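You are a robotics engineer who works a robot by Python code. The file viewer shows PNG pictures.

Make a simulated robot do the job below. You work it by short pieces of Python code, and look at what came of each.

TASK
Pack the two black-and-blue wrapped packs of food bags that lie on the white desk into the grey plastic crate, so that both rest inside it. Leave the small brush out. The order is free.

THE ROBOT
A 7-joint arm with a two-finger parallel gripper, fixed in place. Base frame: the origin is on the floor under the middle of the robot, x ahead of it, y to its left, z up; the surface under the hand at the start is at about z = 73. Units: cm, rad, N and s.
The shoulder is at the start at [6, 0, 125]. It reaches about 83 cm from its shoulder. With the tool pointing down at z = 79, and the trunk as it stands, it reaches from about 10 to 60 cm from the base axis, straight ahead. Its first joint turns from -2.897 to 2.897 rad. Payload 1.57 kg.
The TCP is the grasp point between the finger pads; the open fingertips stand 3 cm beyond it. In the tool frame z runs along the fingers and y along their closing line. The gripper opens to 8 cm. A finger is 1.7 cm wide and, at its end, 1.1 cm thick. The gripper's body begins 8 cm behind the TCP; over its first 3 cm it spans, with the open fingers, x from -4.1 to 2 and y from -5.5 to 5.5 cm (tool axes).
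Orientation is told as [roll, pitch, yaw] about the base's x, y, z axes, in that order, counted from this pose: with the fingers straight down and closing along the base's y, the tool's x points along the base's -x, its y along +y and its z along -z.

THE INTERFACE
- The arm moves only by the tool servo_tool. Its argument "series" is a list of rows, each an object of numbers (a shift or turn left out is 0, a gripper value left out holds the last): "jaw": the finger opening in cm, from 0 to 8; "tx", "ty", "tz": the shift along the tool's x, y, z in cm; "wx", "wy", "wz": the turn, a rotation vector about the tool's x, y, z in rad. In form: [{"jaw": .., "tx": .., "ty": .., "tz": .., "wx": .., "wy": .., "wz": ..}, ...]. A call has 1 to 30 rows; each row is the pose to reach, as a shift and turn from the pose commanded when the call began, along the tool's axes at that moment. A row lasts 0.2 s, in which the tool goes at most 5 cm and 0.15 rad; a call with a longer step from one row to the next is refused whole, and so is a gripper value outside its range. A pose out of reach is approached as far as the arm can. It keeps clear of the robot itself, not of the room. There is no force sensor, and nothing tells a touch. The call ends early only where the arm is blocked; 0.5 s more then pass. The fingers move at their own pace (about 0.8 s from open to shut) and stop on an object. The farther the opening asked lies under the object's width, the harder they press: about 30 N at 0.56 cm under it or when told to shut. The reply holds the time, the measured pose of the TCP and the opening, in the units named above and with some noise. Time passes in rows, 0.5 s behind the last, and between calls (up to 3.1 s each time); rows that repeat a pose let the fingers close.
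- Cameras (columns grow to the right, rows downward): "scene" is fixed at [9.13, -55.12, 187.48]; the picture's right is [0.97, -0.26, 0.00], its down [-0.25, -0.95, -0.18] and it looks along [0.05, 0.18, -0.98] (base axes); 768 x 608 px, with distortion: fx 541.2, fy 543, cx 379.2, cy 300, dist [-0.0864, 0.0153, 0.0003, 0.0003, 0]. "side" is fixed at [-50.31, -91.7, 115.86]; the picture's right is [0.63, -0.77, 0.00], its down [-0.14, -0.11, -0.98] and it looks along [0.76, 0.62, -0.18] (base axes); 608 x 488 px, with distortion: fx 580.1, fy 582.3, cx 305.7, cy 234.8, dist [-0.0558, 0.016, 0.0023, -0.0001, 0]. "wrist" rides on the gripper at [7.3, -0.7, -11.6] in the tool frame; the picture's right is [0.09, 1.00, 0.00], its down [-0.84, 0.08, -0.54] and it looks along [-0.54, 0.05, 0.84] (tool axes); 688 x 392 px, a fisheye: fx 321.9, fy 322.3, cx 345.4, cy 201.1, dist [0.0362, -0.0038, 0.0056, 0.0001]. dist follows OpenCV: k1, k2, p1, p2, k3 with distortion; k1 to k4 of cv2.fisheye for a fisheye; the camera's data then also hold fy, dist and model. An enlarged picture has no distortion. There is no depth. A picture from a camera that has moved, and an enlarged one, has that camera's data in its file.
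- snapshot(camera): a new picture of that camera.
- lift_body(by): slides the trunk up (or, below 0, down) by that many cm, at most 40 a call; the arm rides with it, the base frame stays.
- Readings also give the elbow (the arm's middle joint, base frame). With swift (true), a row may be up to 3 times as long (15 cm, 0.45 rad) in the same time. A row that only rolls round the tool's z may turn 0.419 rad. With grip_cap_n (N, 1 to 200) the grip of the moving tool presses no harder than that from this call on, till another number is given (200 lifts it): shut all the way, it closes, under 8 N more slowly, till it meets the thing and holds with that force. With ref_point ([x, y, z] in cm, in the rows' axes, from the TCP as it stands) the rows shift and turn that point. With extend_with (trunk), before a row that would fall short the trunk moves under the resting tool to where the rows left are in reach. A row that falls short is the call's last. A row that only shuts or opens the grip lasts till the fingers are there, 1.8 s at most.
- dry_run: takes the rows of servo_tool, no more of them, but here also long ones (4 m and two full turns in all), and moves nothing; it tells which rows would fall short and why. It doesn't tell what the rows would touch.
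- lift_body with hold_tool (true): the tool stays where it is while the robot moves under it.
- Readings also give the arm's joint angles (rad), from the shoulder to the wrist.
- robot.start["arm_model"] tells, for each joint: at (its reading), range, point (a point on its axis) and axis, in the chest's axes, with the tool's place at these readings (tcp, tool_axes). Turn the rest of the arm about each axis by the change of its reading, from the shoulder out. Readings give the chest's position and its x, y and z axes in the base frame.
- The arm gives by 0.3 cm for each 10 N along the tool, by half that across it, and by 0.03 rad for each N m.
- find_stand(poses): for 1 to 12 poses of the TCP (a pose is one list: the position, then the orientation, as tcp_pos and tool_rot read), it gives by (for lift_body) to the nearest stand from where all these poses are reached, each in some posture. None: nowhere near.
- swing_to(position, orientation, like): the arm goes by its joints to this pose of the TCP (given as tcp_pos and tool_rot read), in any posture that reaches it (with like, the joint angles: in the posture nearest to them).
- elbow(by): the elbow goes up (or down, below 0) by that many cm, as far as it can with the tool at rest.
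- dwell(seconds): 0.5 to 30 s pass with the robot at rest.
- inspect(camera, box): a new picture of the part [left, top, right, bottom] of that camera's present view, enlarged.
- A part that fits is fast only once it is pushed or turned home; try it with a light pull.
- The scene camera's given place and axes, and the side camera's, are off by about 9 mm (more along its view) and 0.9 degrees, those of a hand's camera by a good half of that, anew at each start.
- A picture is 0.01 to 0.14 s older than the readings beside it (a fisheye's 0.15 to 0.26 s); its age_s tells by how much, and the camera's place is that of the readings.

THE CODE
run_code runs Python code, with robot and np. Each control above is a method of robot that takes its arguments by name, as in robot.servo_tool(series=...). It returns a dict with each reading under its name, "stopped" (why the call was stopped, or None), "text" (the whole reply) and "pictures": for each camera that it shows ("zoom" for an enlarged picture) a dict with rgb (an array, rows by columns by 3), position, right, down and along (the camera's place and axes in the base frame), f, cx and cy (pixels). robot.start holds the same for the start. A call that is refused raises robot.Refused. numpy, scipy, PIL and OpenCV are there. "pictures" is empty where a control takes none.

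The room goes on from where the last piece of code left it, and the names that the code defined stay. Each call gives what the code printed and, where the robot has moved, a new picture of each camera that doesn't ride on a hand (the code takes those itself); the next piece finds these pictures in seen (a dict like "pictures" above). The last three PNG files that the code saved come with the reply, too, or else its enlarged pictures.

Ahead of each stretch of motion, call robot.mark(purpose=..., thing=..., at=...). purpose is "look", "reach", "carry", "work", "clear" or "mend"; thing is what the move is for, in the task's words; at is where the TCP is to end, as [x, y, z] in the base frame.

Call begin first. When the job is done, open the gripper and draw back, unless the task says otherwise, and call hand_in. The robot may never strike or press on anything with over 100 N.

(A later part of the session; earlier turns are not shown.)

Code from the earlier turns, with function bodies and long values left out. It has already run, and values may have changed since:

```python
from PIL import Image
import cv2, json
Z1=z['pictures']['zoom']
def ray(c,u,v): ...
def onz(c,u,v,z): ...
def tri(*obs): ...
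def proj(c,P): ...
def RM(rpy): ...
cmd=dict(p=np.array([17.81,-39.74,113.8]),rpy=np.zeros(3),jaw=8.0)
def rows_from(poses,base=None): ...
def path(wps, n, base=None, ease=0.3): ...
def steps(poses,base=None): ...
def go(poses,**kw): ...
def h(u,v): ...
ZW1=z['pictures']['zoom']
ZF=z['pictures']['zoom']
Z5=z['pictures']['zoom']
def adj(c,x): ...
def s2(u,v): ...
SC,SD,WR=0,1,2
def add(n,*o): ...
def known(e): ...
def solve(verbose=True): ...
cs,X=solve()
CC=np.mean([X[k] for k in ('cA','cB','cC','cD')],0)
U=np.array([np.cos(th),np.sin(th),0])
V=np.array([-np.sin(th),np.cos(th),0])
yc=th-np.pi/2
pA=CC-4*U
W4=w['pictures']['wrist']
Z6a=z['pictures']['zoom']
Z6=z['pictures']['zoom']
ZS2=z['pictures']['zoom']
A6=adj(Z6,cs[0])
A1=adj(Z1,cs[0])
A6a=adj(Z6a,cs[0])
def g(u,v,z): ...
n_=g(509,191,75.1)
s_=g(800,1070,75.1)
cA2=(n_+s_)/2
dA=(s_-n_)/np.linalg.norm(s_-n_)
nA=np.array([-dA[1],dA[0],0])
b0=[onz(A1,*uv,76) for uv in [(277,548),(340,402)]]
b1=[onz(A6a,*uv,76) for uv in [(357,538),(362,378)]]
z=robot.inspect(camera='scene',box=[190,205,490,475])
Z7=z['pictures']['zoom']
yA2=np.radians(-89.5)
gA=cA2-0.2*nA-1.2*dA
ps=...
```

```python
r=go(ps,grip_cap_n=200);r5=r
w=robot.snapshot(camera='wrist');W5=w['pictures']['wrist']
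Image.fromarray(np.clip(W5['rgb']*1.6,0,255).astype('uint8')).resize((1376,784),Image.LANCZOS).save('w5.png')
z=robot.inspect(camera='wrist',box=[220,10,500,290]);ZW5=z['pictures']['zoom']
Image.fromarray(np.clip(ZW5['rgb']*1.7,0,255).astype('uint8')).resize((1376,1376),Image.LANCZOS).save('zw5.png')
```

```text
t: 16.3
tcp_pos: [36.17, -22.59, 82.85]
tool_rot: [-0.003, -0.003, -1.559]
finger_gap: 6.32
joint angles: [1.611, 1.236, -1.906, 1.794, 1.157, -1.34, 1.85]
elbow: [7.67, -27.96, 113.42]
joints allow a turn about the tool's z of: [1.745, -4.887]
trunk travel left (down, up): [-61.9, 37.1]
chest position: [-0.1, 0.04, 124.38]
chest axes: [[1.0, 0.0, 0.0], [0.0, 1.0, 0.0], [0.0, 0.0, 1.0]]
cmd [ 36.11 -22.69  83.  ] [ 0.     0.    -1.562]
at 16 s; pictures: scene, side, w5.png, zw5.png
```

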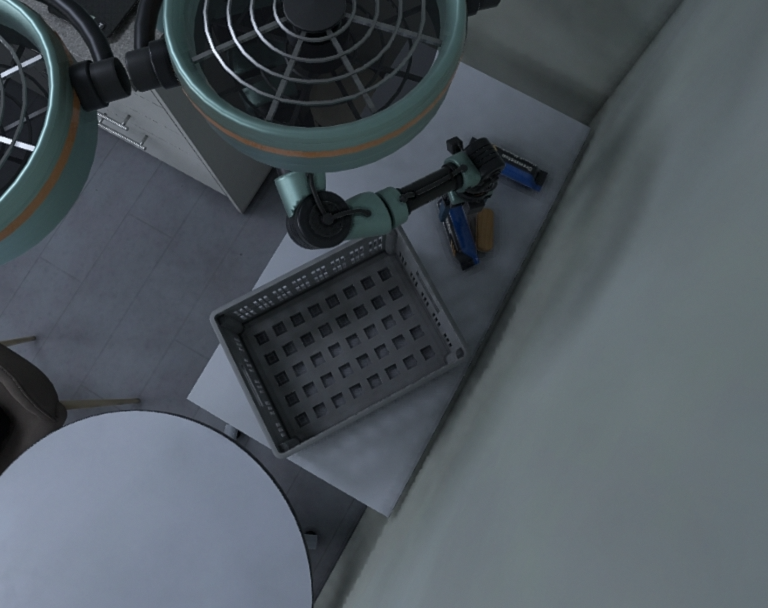

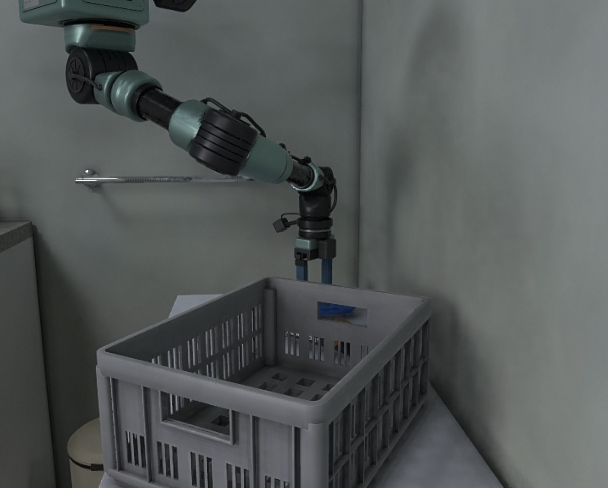

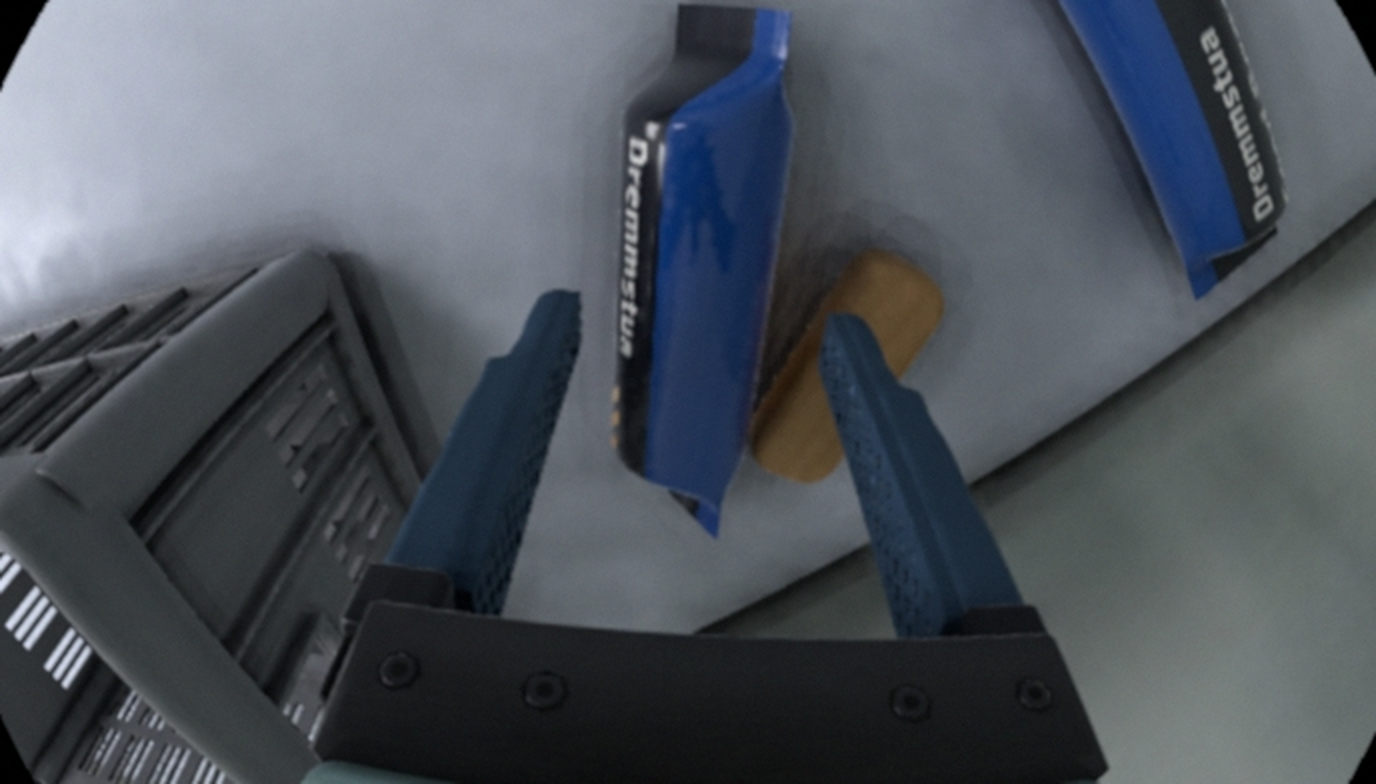

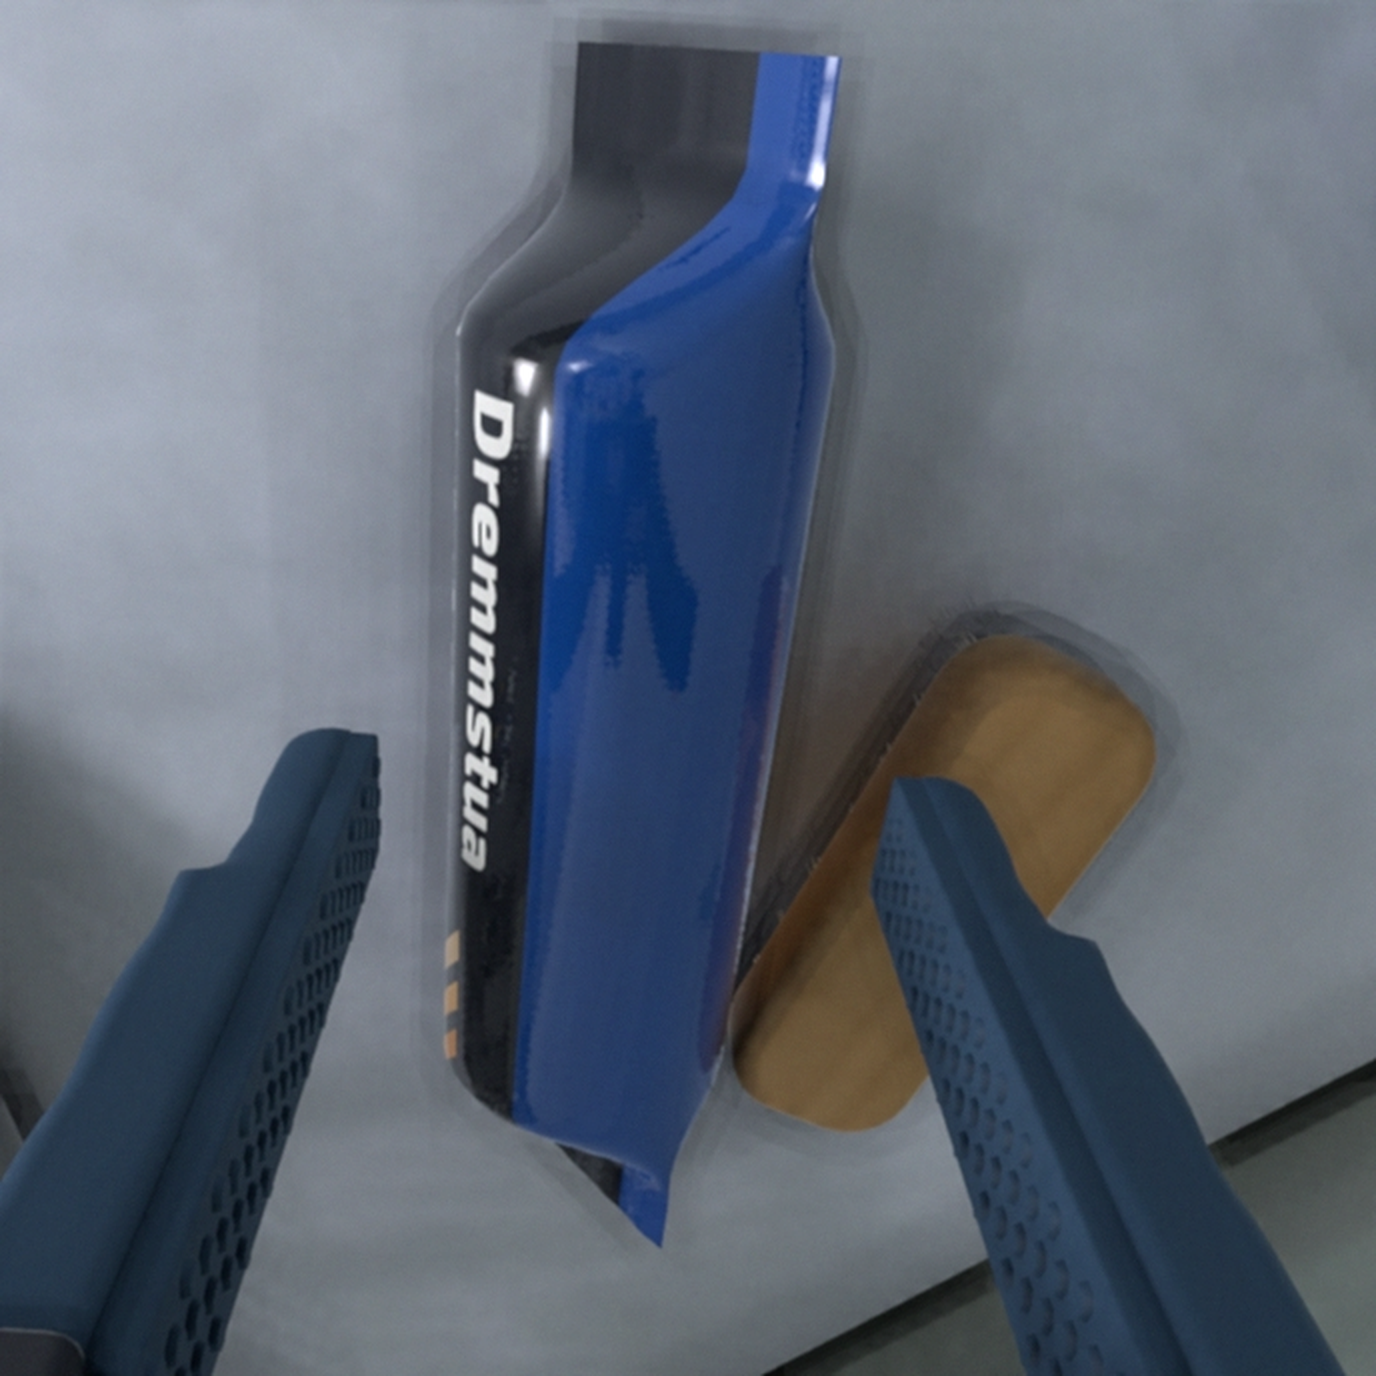

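```python
B5=adj(ZW5,cs[2])
for n,a,b in [('n black',(423,249),(579,42)),('n blue',(595,132),(841,57)),('s blue',(894,1023),(662,1248)),('D',(484,362),(513,402)),]:
    print(n,tri((A6,*s2(*a)),(B5,*s2(*b))))
pt=np.array(r5['tcp_pos']);Rt=RM(r5['tool_rot'])
def tl(u,v,z): return (Rt.T@(onz(B5,*s2(u,v),z)-pt)).round(2)
for uv in [(457,350),(452,600),(449,850),(447,1040),(833,380),(800,580),(765,800),(735,1000)]: print('sil',uv,tl(*uv,75.3),tl(*uv,74.5))
for uv in [(975,640),(935,680),(890,745),(850,810),(780,920)]: print('brush',uv,tl(*uv,75.2),tl(*uv,76))
im=np.clip(ZW5['rgb']*1.7,0,255).astype('uint8').copy();im=cv2.resize(im,(1376,1376))
for zz,col,th_ in((75.7,(255,0,0),1.1),(73.4,(0,255,0),1.1)):
  for sy in(-1,1):
    q=[pt+Rt@np.array([x,sy*y,pt[2]-zz]) for x,y in((.85,3.16),(.85,3.16+th_),(-.85,3.16+th_),(-.85,3.16))]
    cv2.polylines(im,[(proj(B5,q)*2+.5).astype('int32')],True,col,2)
Image.fromarray(im).save('ov.png')
```

```text
n black (array([ 34.6 , -14.57,  73.54]), [0.06, 0.06])
n blue (array([ 37.57, -14.62,  77.84]), [0.01, 0.01])
s blue (array([ 37.97, -33.34,  76.81]), [0.05, 0.05])
D (array([ 34.21, -18.47,  77.35]), [0.04, 0.04])
sil (457, 350) [ 4.37 -2.77  7.55] [ 4.26 -2.84  8.35]
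sil (452, 600) [ 0.91 -2.76  7.56] [ 0.65 -2.83  8.36]
sil (449, 850) [-3.35 -2.71  7.57] [-3.78 -2.79  8.37]
sil (447, 1040) [-7.32 -2.67  7.58] [-7.91 -2.74  8.38]
sil (833, 380) [4.44 2.41 7.53] [4.33 2.55 8.33]
sil (800, 580) [1.67 2.41 7.54] [1.44 2.55 8.34]
sil (765, 800) [-1.96  2.44  7.55] [-2.33  2.57  8.35]
sil (735, 1000) [-5.95  2.5   7.56] [-6.49  2.64  8.36]
brush (975, 640) [0.96 5.26 7.63] [1.22 5.01 6.83]
brush (935, 680) [0.28 4.79 7.63] [0.56 4.56 6.83]
brush (890, 745) [-0.86  4.31  7.64] [-0.54  4.1   6.84]
brush (850, 810) [-2.06  3.88  7.64] [-1.69  3.69  6.84]
brush (780, 920) [-4.27  3.06  7.65] [-3.8   2.9   6.85]
at 16 s; pictures: ov.png
```

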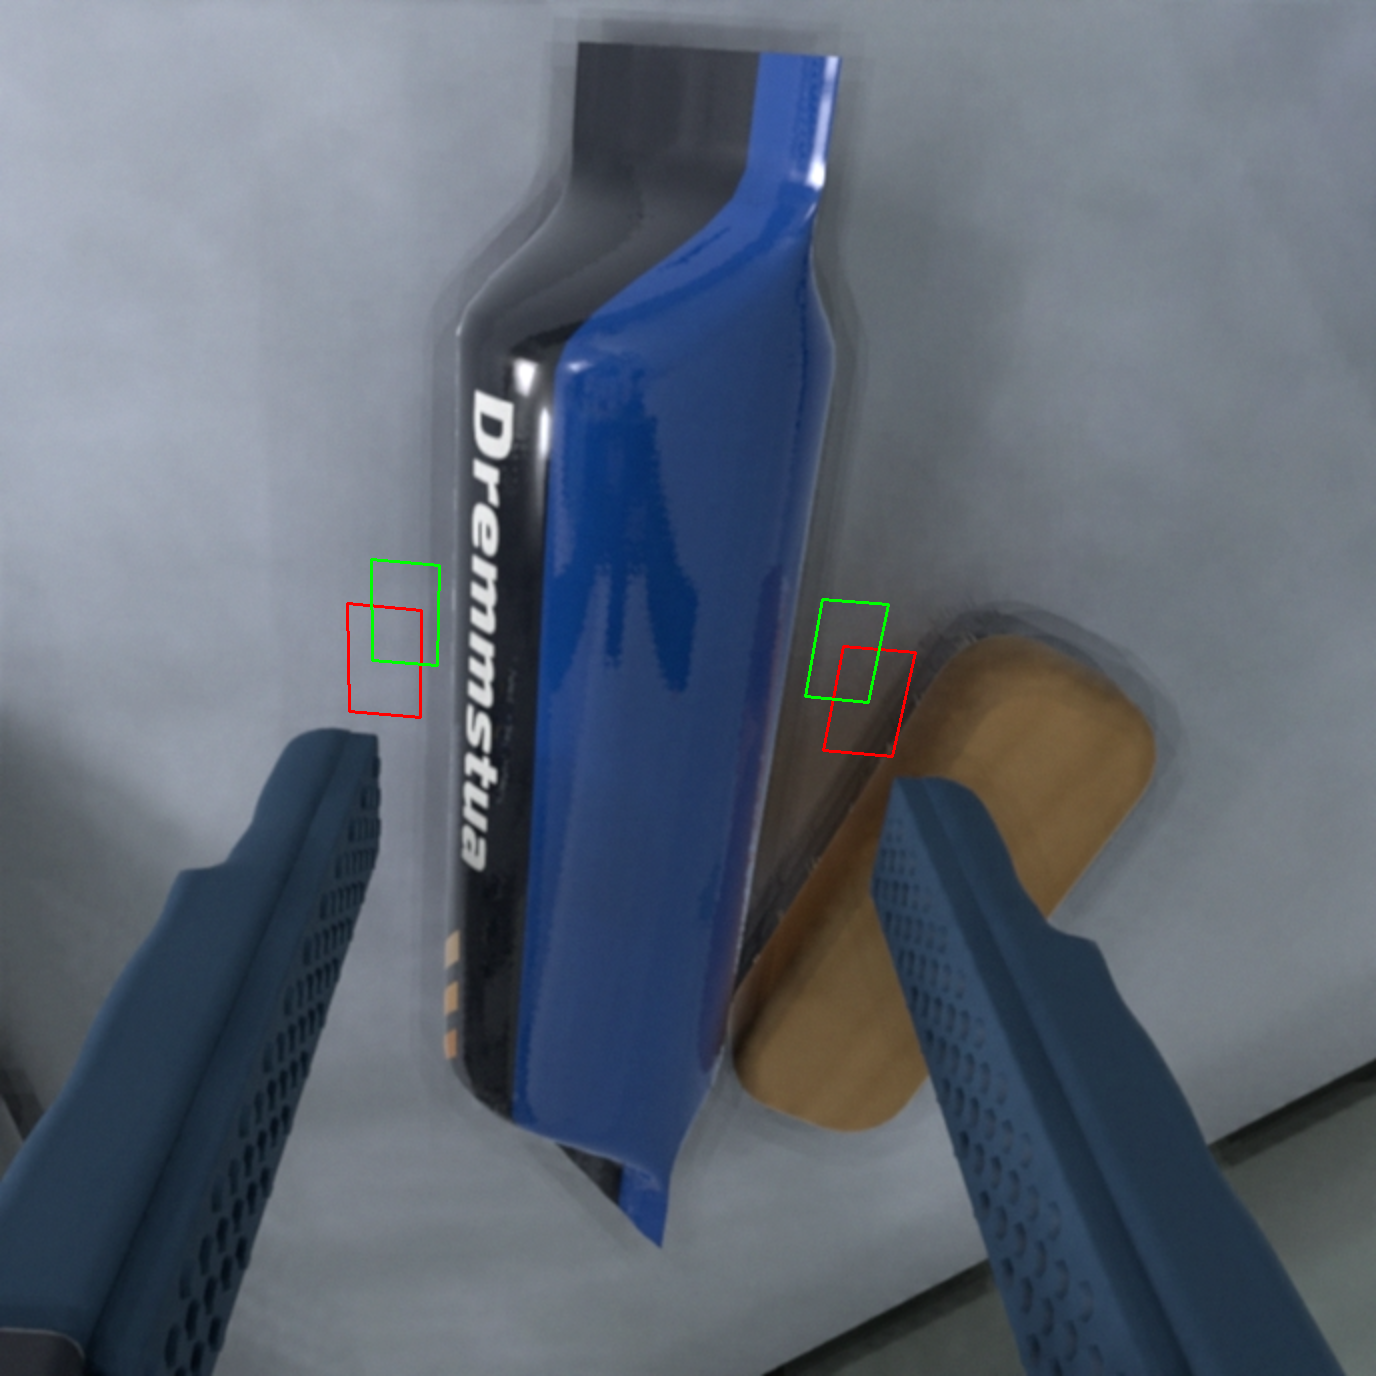

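```python
tg=cmd['p']+Rt@np.array([0,-0.2,0]);
robot.mark(purpose='mend',thing='fallen pack of food bags',at=[float(tg[0]),float(tg[1]),76.4])
ps=path([([tg[0],tg[1],81],[0,0,yA2+0.008],5.95),([tg[0],tg[1],76.4],[0,0,yA2+0.008],5.95)],8,ease=0.5)
r=go(ps);r6=r
w=robot.snapshot(camera='wrist');W6=w['pictures']['wrist']
Image.fromarray(np.clip(W6['rgb']*1.6,0,255).astype('uint8')).resize((1376,784),Image.LANCZOS).save('w6.png')
```

```text
t: 18.2
tcp_pos: [35.93, -22.7, 76.32]
tool_rot: [-0.001, -0.002, -1.551]
finger_gap: 5.91
joint angles: [1.58, 1.131, -1.995, 1.634, 1.07, -1.222, 1.792]
elbow: [8.53, -26.69, 110.64]
joints allow a turn about the tool's z of: [1.92, -4.887]
trunk travel left (down, up): [-61.9, 37.1]
chest position: [-0.12, 0.02, 124.42]
chest axes: [[1.0, 0.0, 0.0], [0.0, 1.0, 0.0], [0.0, 0.0, 1.0]]
cmd [ 35.91 -22.7   76.4 ] [ 0.     0.    -1.554]
at 18 s; pictures: scene, side, w6.png
```

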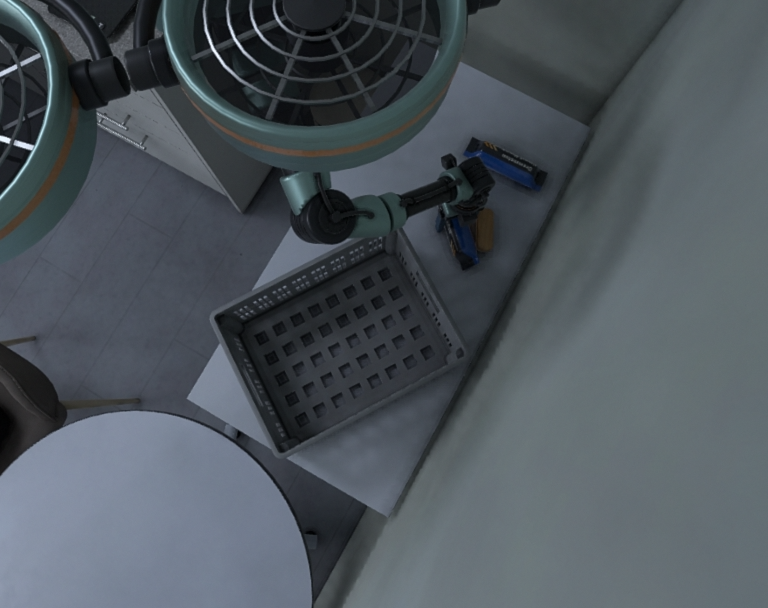

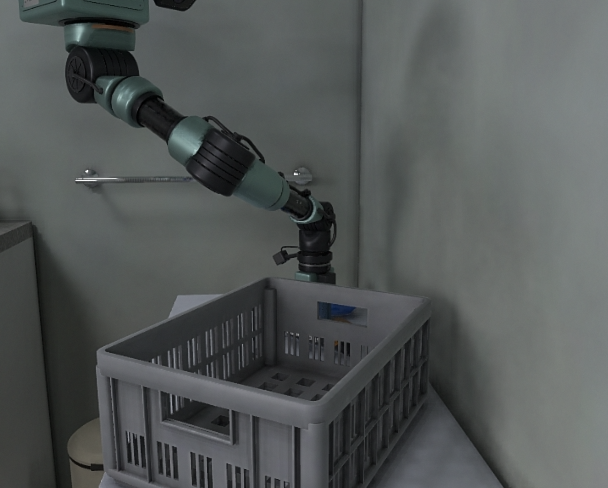

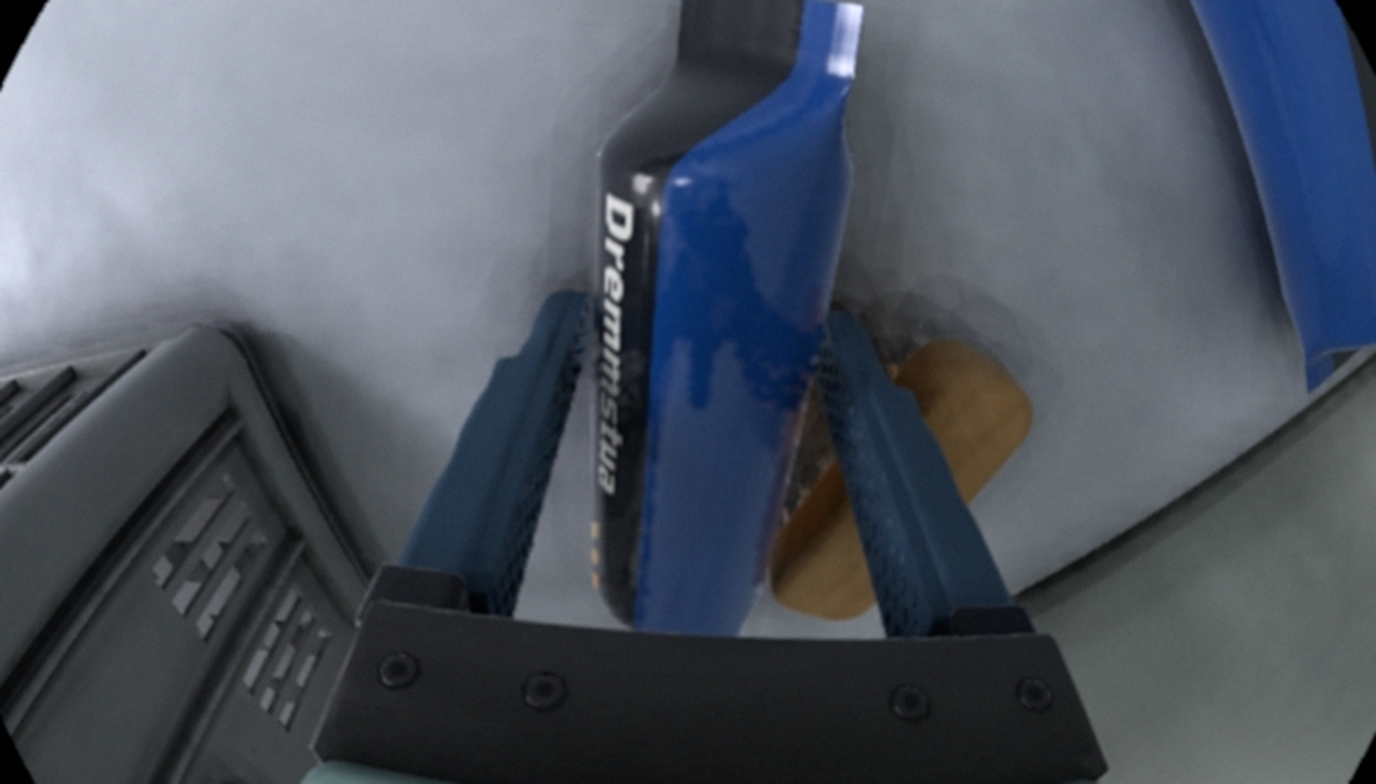

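```python
r=robot.servo_tool(series=[dict(jaw=0)],grip_cap_n=200);print(r['text'])
W7=robot.snapshot(camera='wrist')['pictures']['wrist']
assert 4.3<r['finger_gap']<5.6
robot.mark(purpose='carry',thing='fallen pack of food bags',at=[float(pA[0]),float(pA[1]),77.7])
ps=path([([tg[0]-0.5,tg[1],82],[0,0,yA2+0.008],0)],6,ease=0.5)
r=go(ps);r8=r
W8=robot.snapshot(camera='wrist')['pictures']['wrist']
Image.fromarray(np.clip(np.vstack([W7['rgb'],W8['rgb']])*1.6,0,255).astype('uint8')).resize((1204,1372),Image.LANCZOS).save('w78.png')
```

```text
t: 19.2
tcp_pos: [35.93, -22.68, 76.34]
tool_rot: [-0.001, -0.002, -1.551]
finger_gap: 5.26
joint angles: [1.581, 1.131, -1.995, 1.635, 1.07, -1.222, 1.792]
elbow: [8.53, -26.69, 110.64]
joints allow a turn about the tool's z of: [1.92, -4.887]
trunk travel left (down, up): [-61.9, 37.1]
chest position: [-0.12, 0.02, 124.41]
chest axes: [[1.0, 0.0, 0.0], [0.0, 1.0, 0.0], [0.0, 0.0, 1.0]]
t: 20.7
tcp_pos: [35.31, -22.75, 81.92]
tool_rot: [-0.002, -0.001, -1.551]
finger_gap: 5.26
joint angles: [1.641, 1.21, -1.925, 1.791, 1.127, -1.33, 1.822]
elbow: [7.0, -27.89, 112.75]
joints allow a turn about the tool's z of: [1.92, -4.887]
trunk travel left (down, up): [-61.9, 37.1]
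chest position: [-0.11, 0.01, 124.41]
chest axes: [[1.0, 0.0, -0.0002], [0.0, 1.0, 0.0001], [0.0002, -0.0001, 1.0]]
cmd [ 35.41 -22.7   82.  ] [ 0.     0.    -1.554]
at 21 s; pictures: scene, side, w78.png
```

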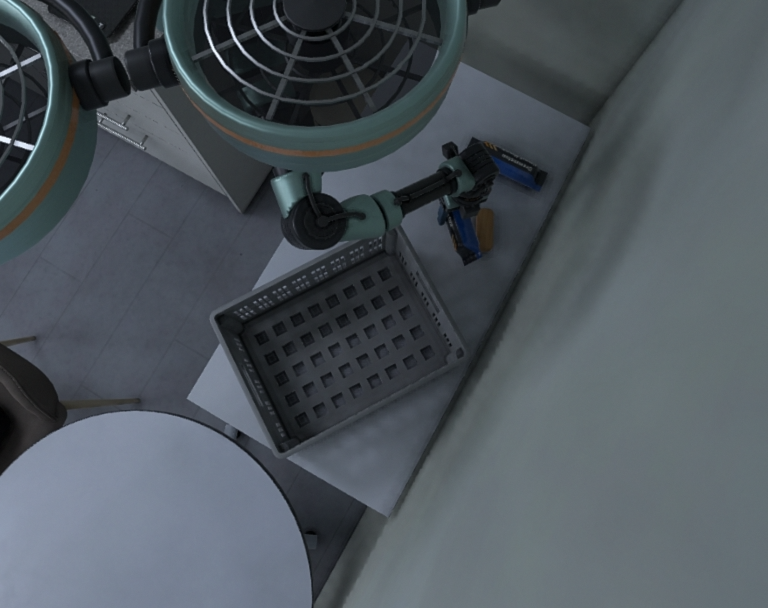

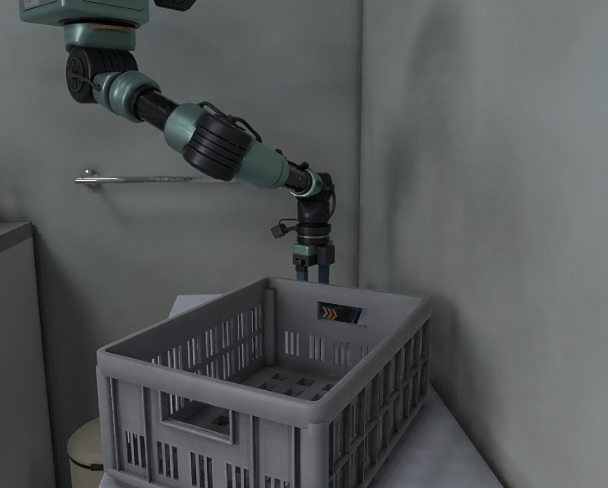

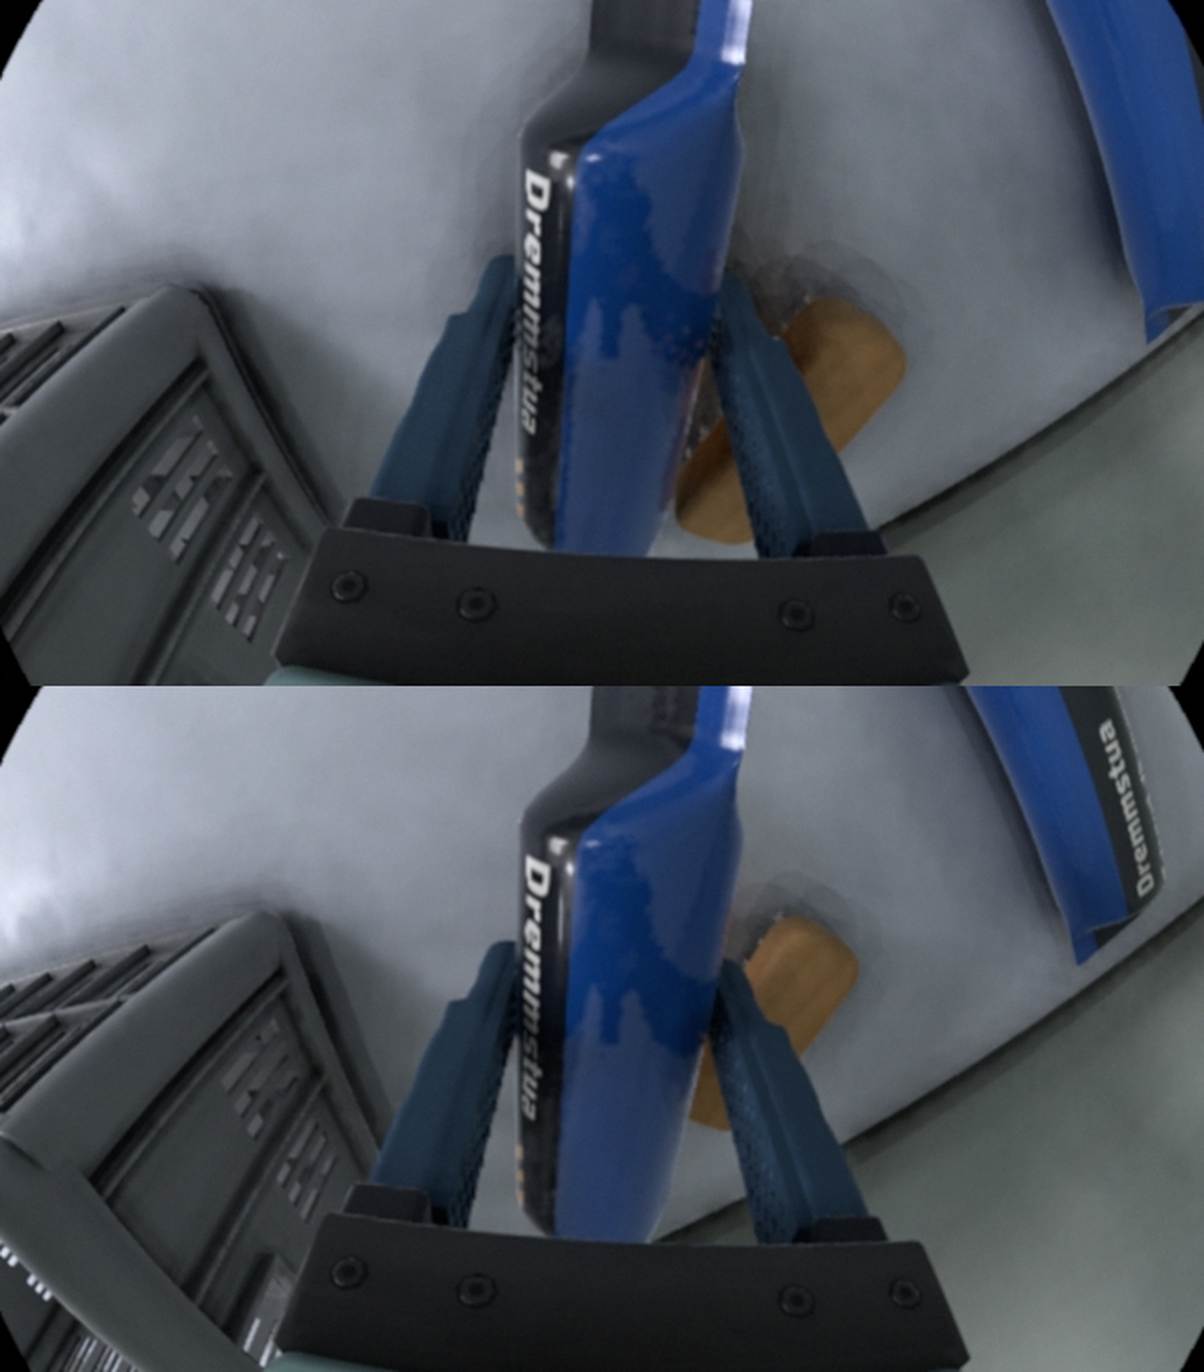

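```python
for n,uv in dict(h0=(989,380),h1=(1016,309),h2=(1040,231),h3=(1061,147),h4=(1083,60),h5=(928,374),h6=(1012,40),h7=(860,368)).items(): add(n,(W4,WR,s2(*uv),1))
for i,(a,b) in enumerate([((301,479),(488,340)),((279,432),(484,260)),((257,387),(480,171)),((234,342),(479,75)),((376,324),(733,186))]):
    add('h%d'%(10+i),(Z5,SC,a,1.5),(W4,WR,s2(*b),1))
cs,X=solve()
zf=X['h0'][2]
print('floor',zf)
for n,uv in dict(bl=(455,402),br=(1005,440),l=(408,150),r=(1105,230)).items():
    q=onz(adj(W4,cs[2]),*s2(*uv),zf)-CC;print(n,(q@U).round(1),(q@V).round(1))
for n,uv in dict(rimB=(316,592),rimC=(1138,628)).items():
    q=onz(adj(W4,cs[2]),*s2(*uv),90)-CC;print(n,(q@U).round(1),(q@V).round(1))
pA=CC-4*U+0.6*V
```

```text
[[-0.191 -0.44  -1.555 -0.005  0.007  0.012]
 [-0.362  0.098  0.271 -0.003 -0.001 -0.004]
 [-0.219  0.23  -0.517  0.003 -0.008  0.004]] [ 0.78  3.    1.18 -8.52  3.73  2.04 -0.19 -0.03  0.57] rms 0.5092537978317433 3.4007736623578353
a1 [35.34 -6.53 75.14] [0.09 0.09 0.28]
a2 [ 32.1  -10.64  75.11] [0.07 0.07 0.24]
a3 [ 47.1  -22.36  75.07] [0.1  0.08 0.2 ]
a4 [ 50.29 -18.28  75.26] [0.13 0.07 0.21]
b1 [46.1  -4.37 74.99] [0.16 0.1  0.25]
b2 [42.53 -8.18 75.26] [0.13 0.07 0.26]
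b3 [ 56.48 -21.16  75.17] [0.14 0.08 0.22]
b4 [ 60.   -17.38  75.  ] [0.16 0.08 0.22]
D [ 37.19 -10.66  77.79] [0.08 0.06 0.26]
chev [ 43.33 -16.62  78.04] [0.1  0.07 0.2 ]
DB [ 55.07 -16.94  77.99] [0.17 0.09 0.25]
desk1 [74.75 -8.64 72.87] [0.36 0.22 0.42]
desk2 [40.01 25.77 72.88] [0.4  0.63 0.42]
h0 [ 22.06 -48.63  73.5 ] [0.14 0.11 0.26]
h1 [ 21.08 -43.85  73.52] [0.13 0.1  0.26]
h2 [ 20.08 -39.11  73.52] [0.12 0.09 0.26]
h3 [ 19.   -34.37  73.52] [0.11 0.09 0.26]
h4 [ 18.01 -29.68  73.53] [0.1  0.09 0.26]
h5 [ 17.9  -49.48  73.51] [0.12 0.12 0.26]
h6 [ 13.82 -30.59  73.53] [0.1  0.09 0.26]
h7 [ 13.72 -50.39  73.52] [0.11 0.12 0.26]
h8 [  9.66 -31.41  73.52] [0.11 0.11 0.26]
cA [-16.68 -32.16  90.08] [0.25 0.29 0.36]
cB [-10.52 -60.38  90.02] [0.25 0.26 0.37]
cC [ 27.32 -52.11  90.05] [0.3  0.25 0.36]
cD [ 21.47 -23.82  90.02] [0.23 0.25 0.37]
h10 [ -7.26 -54.95  73.54] [0.11 0.18 0.26]
h11 [ -8.21 -50.19  73.54] [0.11 0.16 0.26]
h12 [ -9.25 -45.48  73.53] [0.12 0.14 0.26]
h13 [-10.29 -40.71  73.52] [0.11 0.12 0.26]
h14 [  3.25 -42.77  73.52] [0.09 0.11 0.26]
a [ 41.21 -14.45  75.14] -38.1 19.03 5.24
b [ 51.28 -12.77  75.1 ] -43.0 19.05 5.22
floor 73.49724712031467
bl -17.8 -14.4
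br 17.5 -14.2
l -19.1 0.9
r 19.2 0.6
rimB -18.9 -13.2
rimC 18.0 -13.4
at 21 s; pictures: none, as the robot has not moved
```

```python
def show(ps,off=-1.3,dz=3.6):
    for p,a,j in ps:
        Rt=RM(a);cor=np.array([p+Rt@np.array([x+off,y,dz]) for x in(-9.6,9.6) for y in(-2.7,2.7)])-CC
        print(p.round(1),round(a[2],2),'u',(cor@U).min().round(1),(cor@U).max().round(1),'v',(cor@V).min().round(1),(cor@V).max().round(1),'over rim',cor[0,2].round(1))
robot.mark(purpose='carry',thing='first pack of food bags',at=[float(pA[0]),float(pA[1]),77.2])
ps=path([([34.3,-23.3,91],[0,0,yA2+0.02],0),([28,-27.5,97.5],[0,0,yA2+0.07],0),([9,-39,97.5],[0,0,yc-0.02],0),([pA[0]+0.7,pA[1]+0.2,91],[0,0,yc],0),([pA[0],pA[1],84],[0,0,yc],0),([pA[0],pA[1],77.2],[0,0,yc],0)],28,ease=0.3)
print(steps(ps));show(ps)
P_=np.array([p for p,_,_ in ps]);uu=(P_-CC)@U
assert all(P_[(uu>14)&(uu<24.5),2]>96.8)
r=go(ps);r9=r
W9=robot.snapshot(camera='wrist')['pictures']['wrist']
Image.fromarray(np.clip(W9['rgb']*1.8,0,255).astype('uint8')).resize((1376,784),Image.LANCZOS).save('w9.png')
```

```text
(np.float64(3.44), np.float64(0.018))
[ 35.4 -22.7  82.3] -1.55 u 28.5 37.6 v 1.3 21.2 over rim -11.3
[ 35.4 -22.7  83.3] -1.55 u 28.5 37.6 v 1.3 21.2 over rim -10.3
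[ 35.3 -22.8  84.7] -1.55 u 28.4 37.5 v 1.3 21.2 over rim -8.9
[ 35.1 -22.9  86.6] -1.55 u 28.2 37.2 v 1.2 21.1 over rim -7.0
[ 34.8 -23.   88.8] -1.55 u 27.9 36.9 v 1.1 21.0 over rim -4.8
[ 34.3 -23.3  91. ] -1.54 u 27.4 36.3 v 1.0 20.9 over rim -2.7
[ 33.2 -24.   93.3] -1.53 u 26.3 35.0 v 0.6 20.4 over rim -0.3
[ 31.3 -25.3  95.7] -1.52 u 24.3 32.7 v -0.3 19.5 over rim 2.1
[ 29.  -26.8  97.3] -1.5 u 21.9 30.0 v -1.3 18.5 over rim 3.7
[ 26.8 -28.3  97.5] -1.48 u 19.7 27.5 v -2.2 17.5 over rim 3.9
[ 24.4 -29.8  97.5] -1.47 u 17.2 24.7 v -3.2 16.5 over rim 3.9
[ 21.8 -31.4  97.5] -1.45 u 14.5 21.6 v -4.2 15.4 over rim 3.9
[ 19.1 -33.1  97.5] -1.43 u 11.7 18.5 v -5.3 14.3 over rim 3.9
[ 16.4 -34.8  97.5] -1.41 u 8.9 15.4 v -6.3 13.2 over rim 3.9
[ 13.8 -36.4  97.5] -1.4 u 6.1 12.3 v -7.2 12.2 over rim 3.9
[ 11.2 -37.8  97.5] -1.39 u 3.4 9.4 v -8.1 11.3 over rim 3.9
[  8.9 -39.1  97.5] -1.38 u 1.0 6.7 v -8.7 10.6 over rim 3.9
[  6.4 -40.3  96.5] -1.37 u -1.6 4.0 v -9.4 9.9 over rim 2.9
[  4.  -41.4  94.3] -1.36 u -4.1 1.4 v -9.9 9.3 over rim 0.7
[  2.4 -42.   91.7] -1.36 u -5.8 -0.4 v -10.2 9.0 over rim -1.9
[  1.9 -42.2  89.1] -1.36 u -6.3 -0.9 v -10.3 8.9 over rim -4.5
[  1.6 -42.3  86.2] -1.36 u -6.6 -1.2 v -10.3 8.9 over rim -7.4
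[  1.5 -42.3  83.6] -1.36 u -6.7 -1.3 v -10.3 8.9 over rim -10.0
[  1.5 -42.3  81.4] -1.36 u -6.7 -1.3 v -10.3 8.9 over rim -12.2
[  1.5 -42.3  79.6] -1.36 u -6.7 -1.3 v -10.3 8.9 over rim -14.0
[  1.5 -42.3  78.3] -1.36 u -6.7 -1.3 v -10.3 8.9 over rim -15.3
[  1.5 -42.3  77.5] -1.36 u -6.7 -1.3 v -10.3 8.9 over rim -16.1
[  1.5 -42.3  77.2] -1.36 u -6.7 -1.3 v -10.3 8.9 over rim -16.4
t: 26.5
tcp_pos: [1.51, -42.4, 77.51]
tool_rot: [0.002, 0.0, -1.356]
finger_gap: 5.26
joint angles: [2.456, 1.22, -1.96, 1.442, 1.244, -1.162, 0.482]
elbow: [-13.77, -20.0, 112.87]
joints allow a turn about the tool's z of: [2.967, -3.491]
trunk travel left (down, up): [-61.9, 37.1]
chest position: [0.09, 0.11, 124.25]
chest axes: [[1.0, 0.0, -0.0001], [0.0, 1.0, -0.0007], [0.0001, 0.0007, 1.0]]
cmd [  1.5  -42.31  77.2 ] [ 0.     0.    -1.356]
at 27 s; pictures: scene, side, w9.png
```

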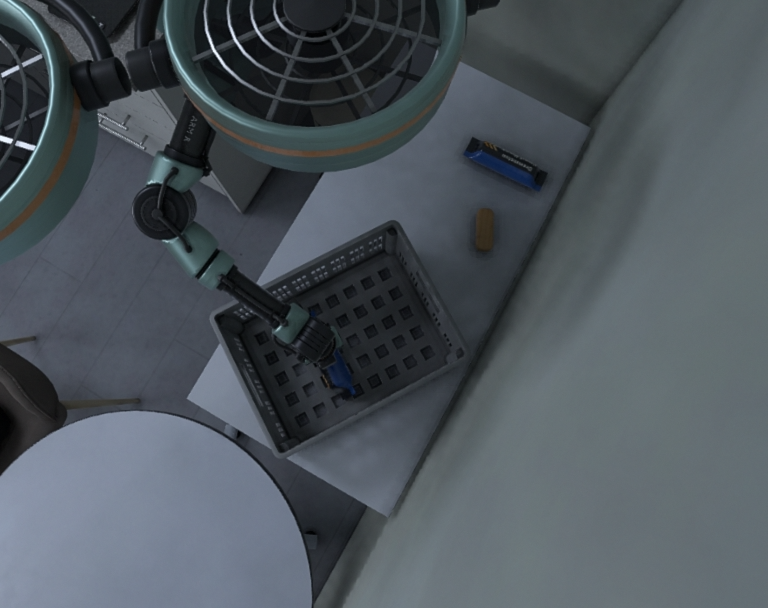

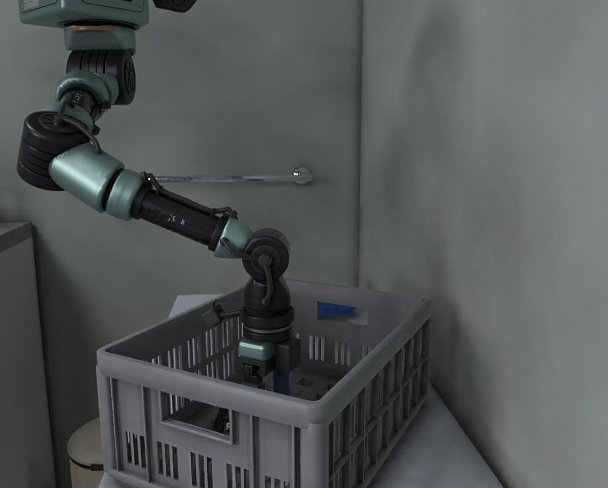

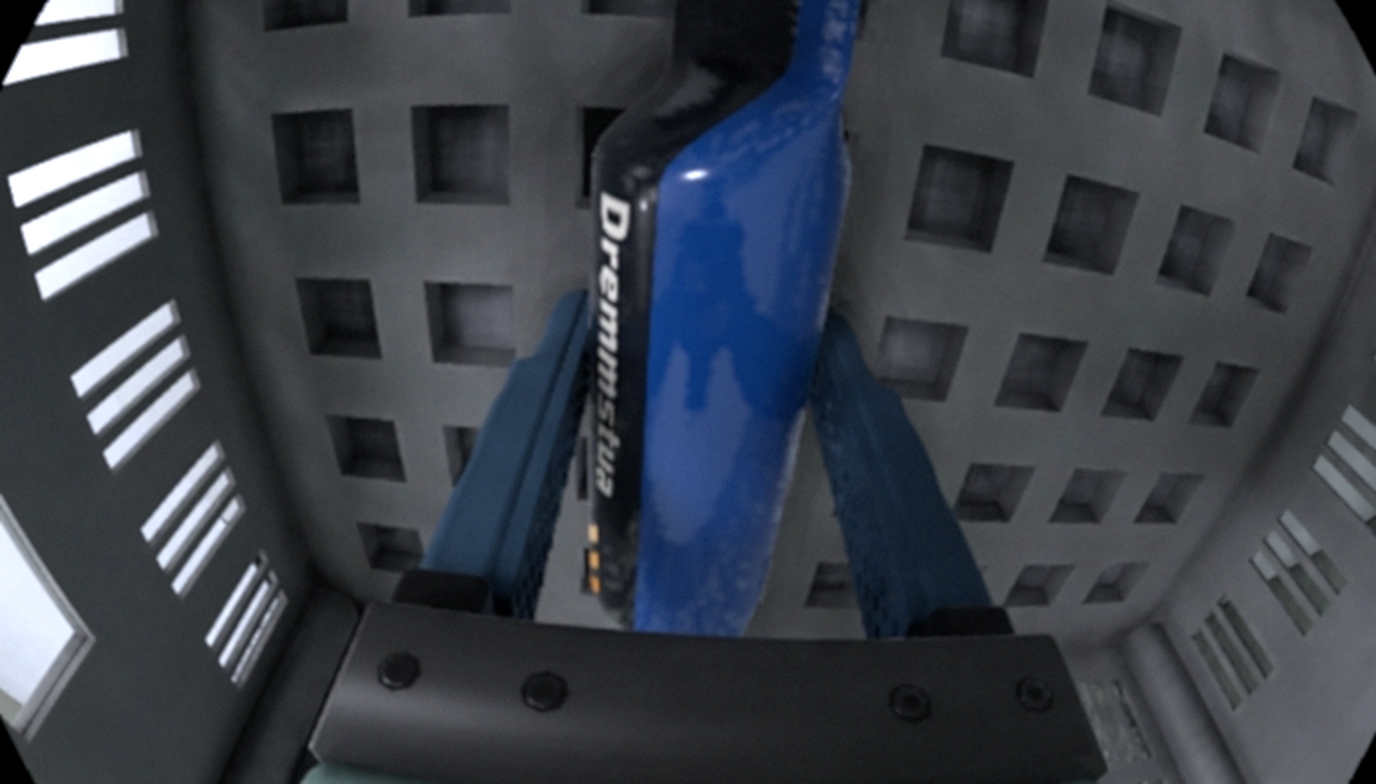

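```python
cB=np.mean([X['b%d'%i] for i in (1,2,3,4)],0);yB=np.radians(-43.0)
robot.mark(purpose='clear',thing='first pack of food bags',at=[float(pA[0]),float(pA[1]),90])
r=robot.servo_tool(series=[dict(jaw=7.2)]);print(r['text'])
ps=path([([pA[0],pA[1],84],[0,0,yc],7.2),([pA[0]+1.5,pA[1]+0.6,92],[0,0,yc+0.01],7.2),([11,-37,97],[0,0,yc+0.12],7.2),([32,-24,96.5],[0,0,-0.95],7.2),([cB[0]-3,cB[1]-1.5,89],[0,0,yB-0.02],7.2),([cB[0],cB[1],82.5],[0,0,yB],7.2)],26,ease=0.3)
print(steps(ps))
P_=np.array([p for p,_,_ in ps]);uu=(P_-CC)@U
print(np.c_[P_,uu].round(1))
assert all(P_[(uu>12)&(uu<26),2]>96)
assert r['finger_gap']>6.8
robot.mark(purpose='reach',thing='second pack of food bags',at=[float(cB[0]),float(cB[1]),76.4])
r=go(ps);r10=r
W10=robot.snapshot(camera='wrist')['pictures']['wrist']
Image.fromarray(np.clip(W10['rgb']*1.6,0,255).astype('uint8')).resize((1376,784),Image.LANCZOS).save('w10.png')
z=robot.inspect(camera='wrist',box=[220,10,500,290]);ZW10=z['pictures']['zoom'];B10=adj(ZW10,cs[2])
pt=np.array(r['tcp_pos']);Rt=RM(r['tool_rot'])
im=cv2.resize(np.clip(ZW10['rgb']*1.7,0,255).astype('uint8'),(1376,1376))
for zz,col in((75.3,(255,0,0)),):
  for sy in(-1,1):
    q=[pt+Rt@np.array([x,sy*y,pt[2]-zz]) for x,y in((.85,3.6),(.85,4.7),(-.85,4.7),(-.85,3.6))]
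    cv2.polylines(im,[(proj(B10,q)*2+.5).astype('int32')],True,col,2)
for i in (1,2,3,4): cv2.circle(im,tuple(int(a) for a in proj(B10,X['b%d'%i])[0]*2+.5),5,(0,255,0),-1)
Image.fromarray(im).save('ov.png')
```

```text
t: 27.1
tcp_pos: [1.45, -42.28, 77.26]
tool_rot: [0.002, 0.0, -1.356]
finger_gap: 7.22
joint angles: [2.457, 1.215, -1.965, 1.442, 1.239, -1.157, 0.483]
elbow: [-13.66, -19.68, 112.56]
joints allow a turn about the tool's z of: [2.967, -3.491]
trunk travel left (down, up): [-61.9, 37.1]
chest position: [0.1, 0.07, 124.23]
chest axes: [[1.0, 0.0, -0.0002], [0.0, 1.0, -0.0002], [0.0002, 0.0002, 1.0]]
(np.float64(4.34), np.float64(0.049))
[[  1.5 -42.3  77.6  -4. ]
 [  1.5 -42.3  78.8  -4. ]
 [  1.5 -42.3  80.6  -4. ]
 [  1.5 -42.3  83.1  -4. ]
 [  1.6 -42.3  86.2  -3.9]
 [  2.3 -42.   89.8  -3.2]
 [  3.4 -41.5  92.7  -2. ]
 [  6.  -40.   95.1   0.9]
 [  9.4 -37.9  96.8   4.7]
 [ 12.6 -36.   97.    8.2]
 [ 15.8 -34.1  97.   11.7]
 [ 19.1 -32.   96.9  15.4]
 [ 22.4 -29.9  96.8  19.1]
 [ 25.8 -27.9  96.8  22.8]
 [ 29.  -25.8  96.6  26.4]
 [ 32.2 -23.9  96.5  30. ]
 [ 35.5 -21.8  96.   33.6]
 [ 39.  -19.7  94.9  37.4]
 [ 42.3 -17.7  93.4  41.1]
 [ 45.2 -16.   91.6  44.3]
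 [ 47.4 -14.7  89.8  46.8]
 [ 49.  -13.9  88.   48.5]
 [ 50.1 -13.3  85.9  49.6]
 [ 50.8 -13.   84.   50.4]
 [ 51.2 -12.8  82.9  50.8]
 [ 51.3 -12.8  82.5  50.9]]
t: 32.6
tcp_pos: [51.32, -12.72, 82.3]
tool_rot: [-0.002, 0.002, -0.75]
finger_gap: 7.22
joint angles: [0.986, 1.215, -1.756, 1.326, 1.258, -1.318, 1.164]
elbow: [23.85, -21.48, 113.3]
joints allow a turn about the tool's z of: [1.92, -4.189]
trunk travel left (down, up): [-61.9, 37.1]
chest position: [0.05, 0.02, 124.29]
chest axes: [[1.0, 0.0, -0.0001], [0.0, 1.0, 0.0], [0.0001, 0.0, 1.0]]
cmd [ 51.28 -12.77  82.5 ] [ 0.    0.   -0.75]
at 33 s; pictures: scene, side, w10.png, ov.png
```

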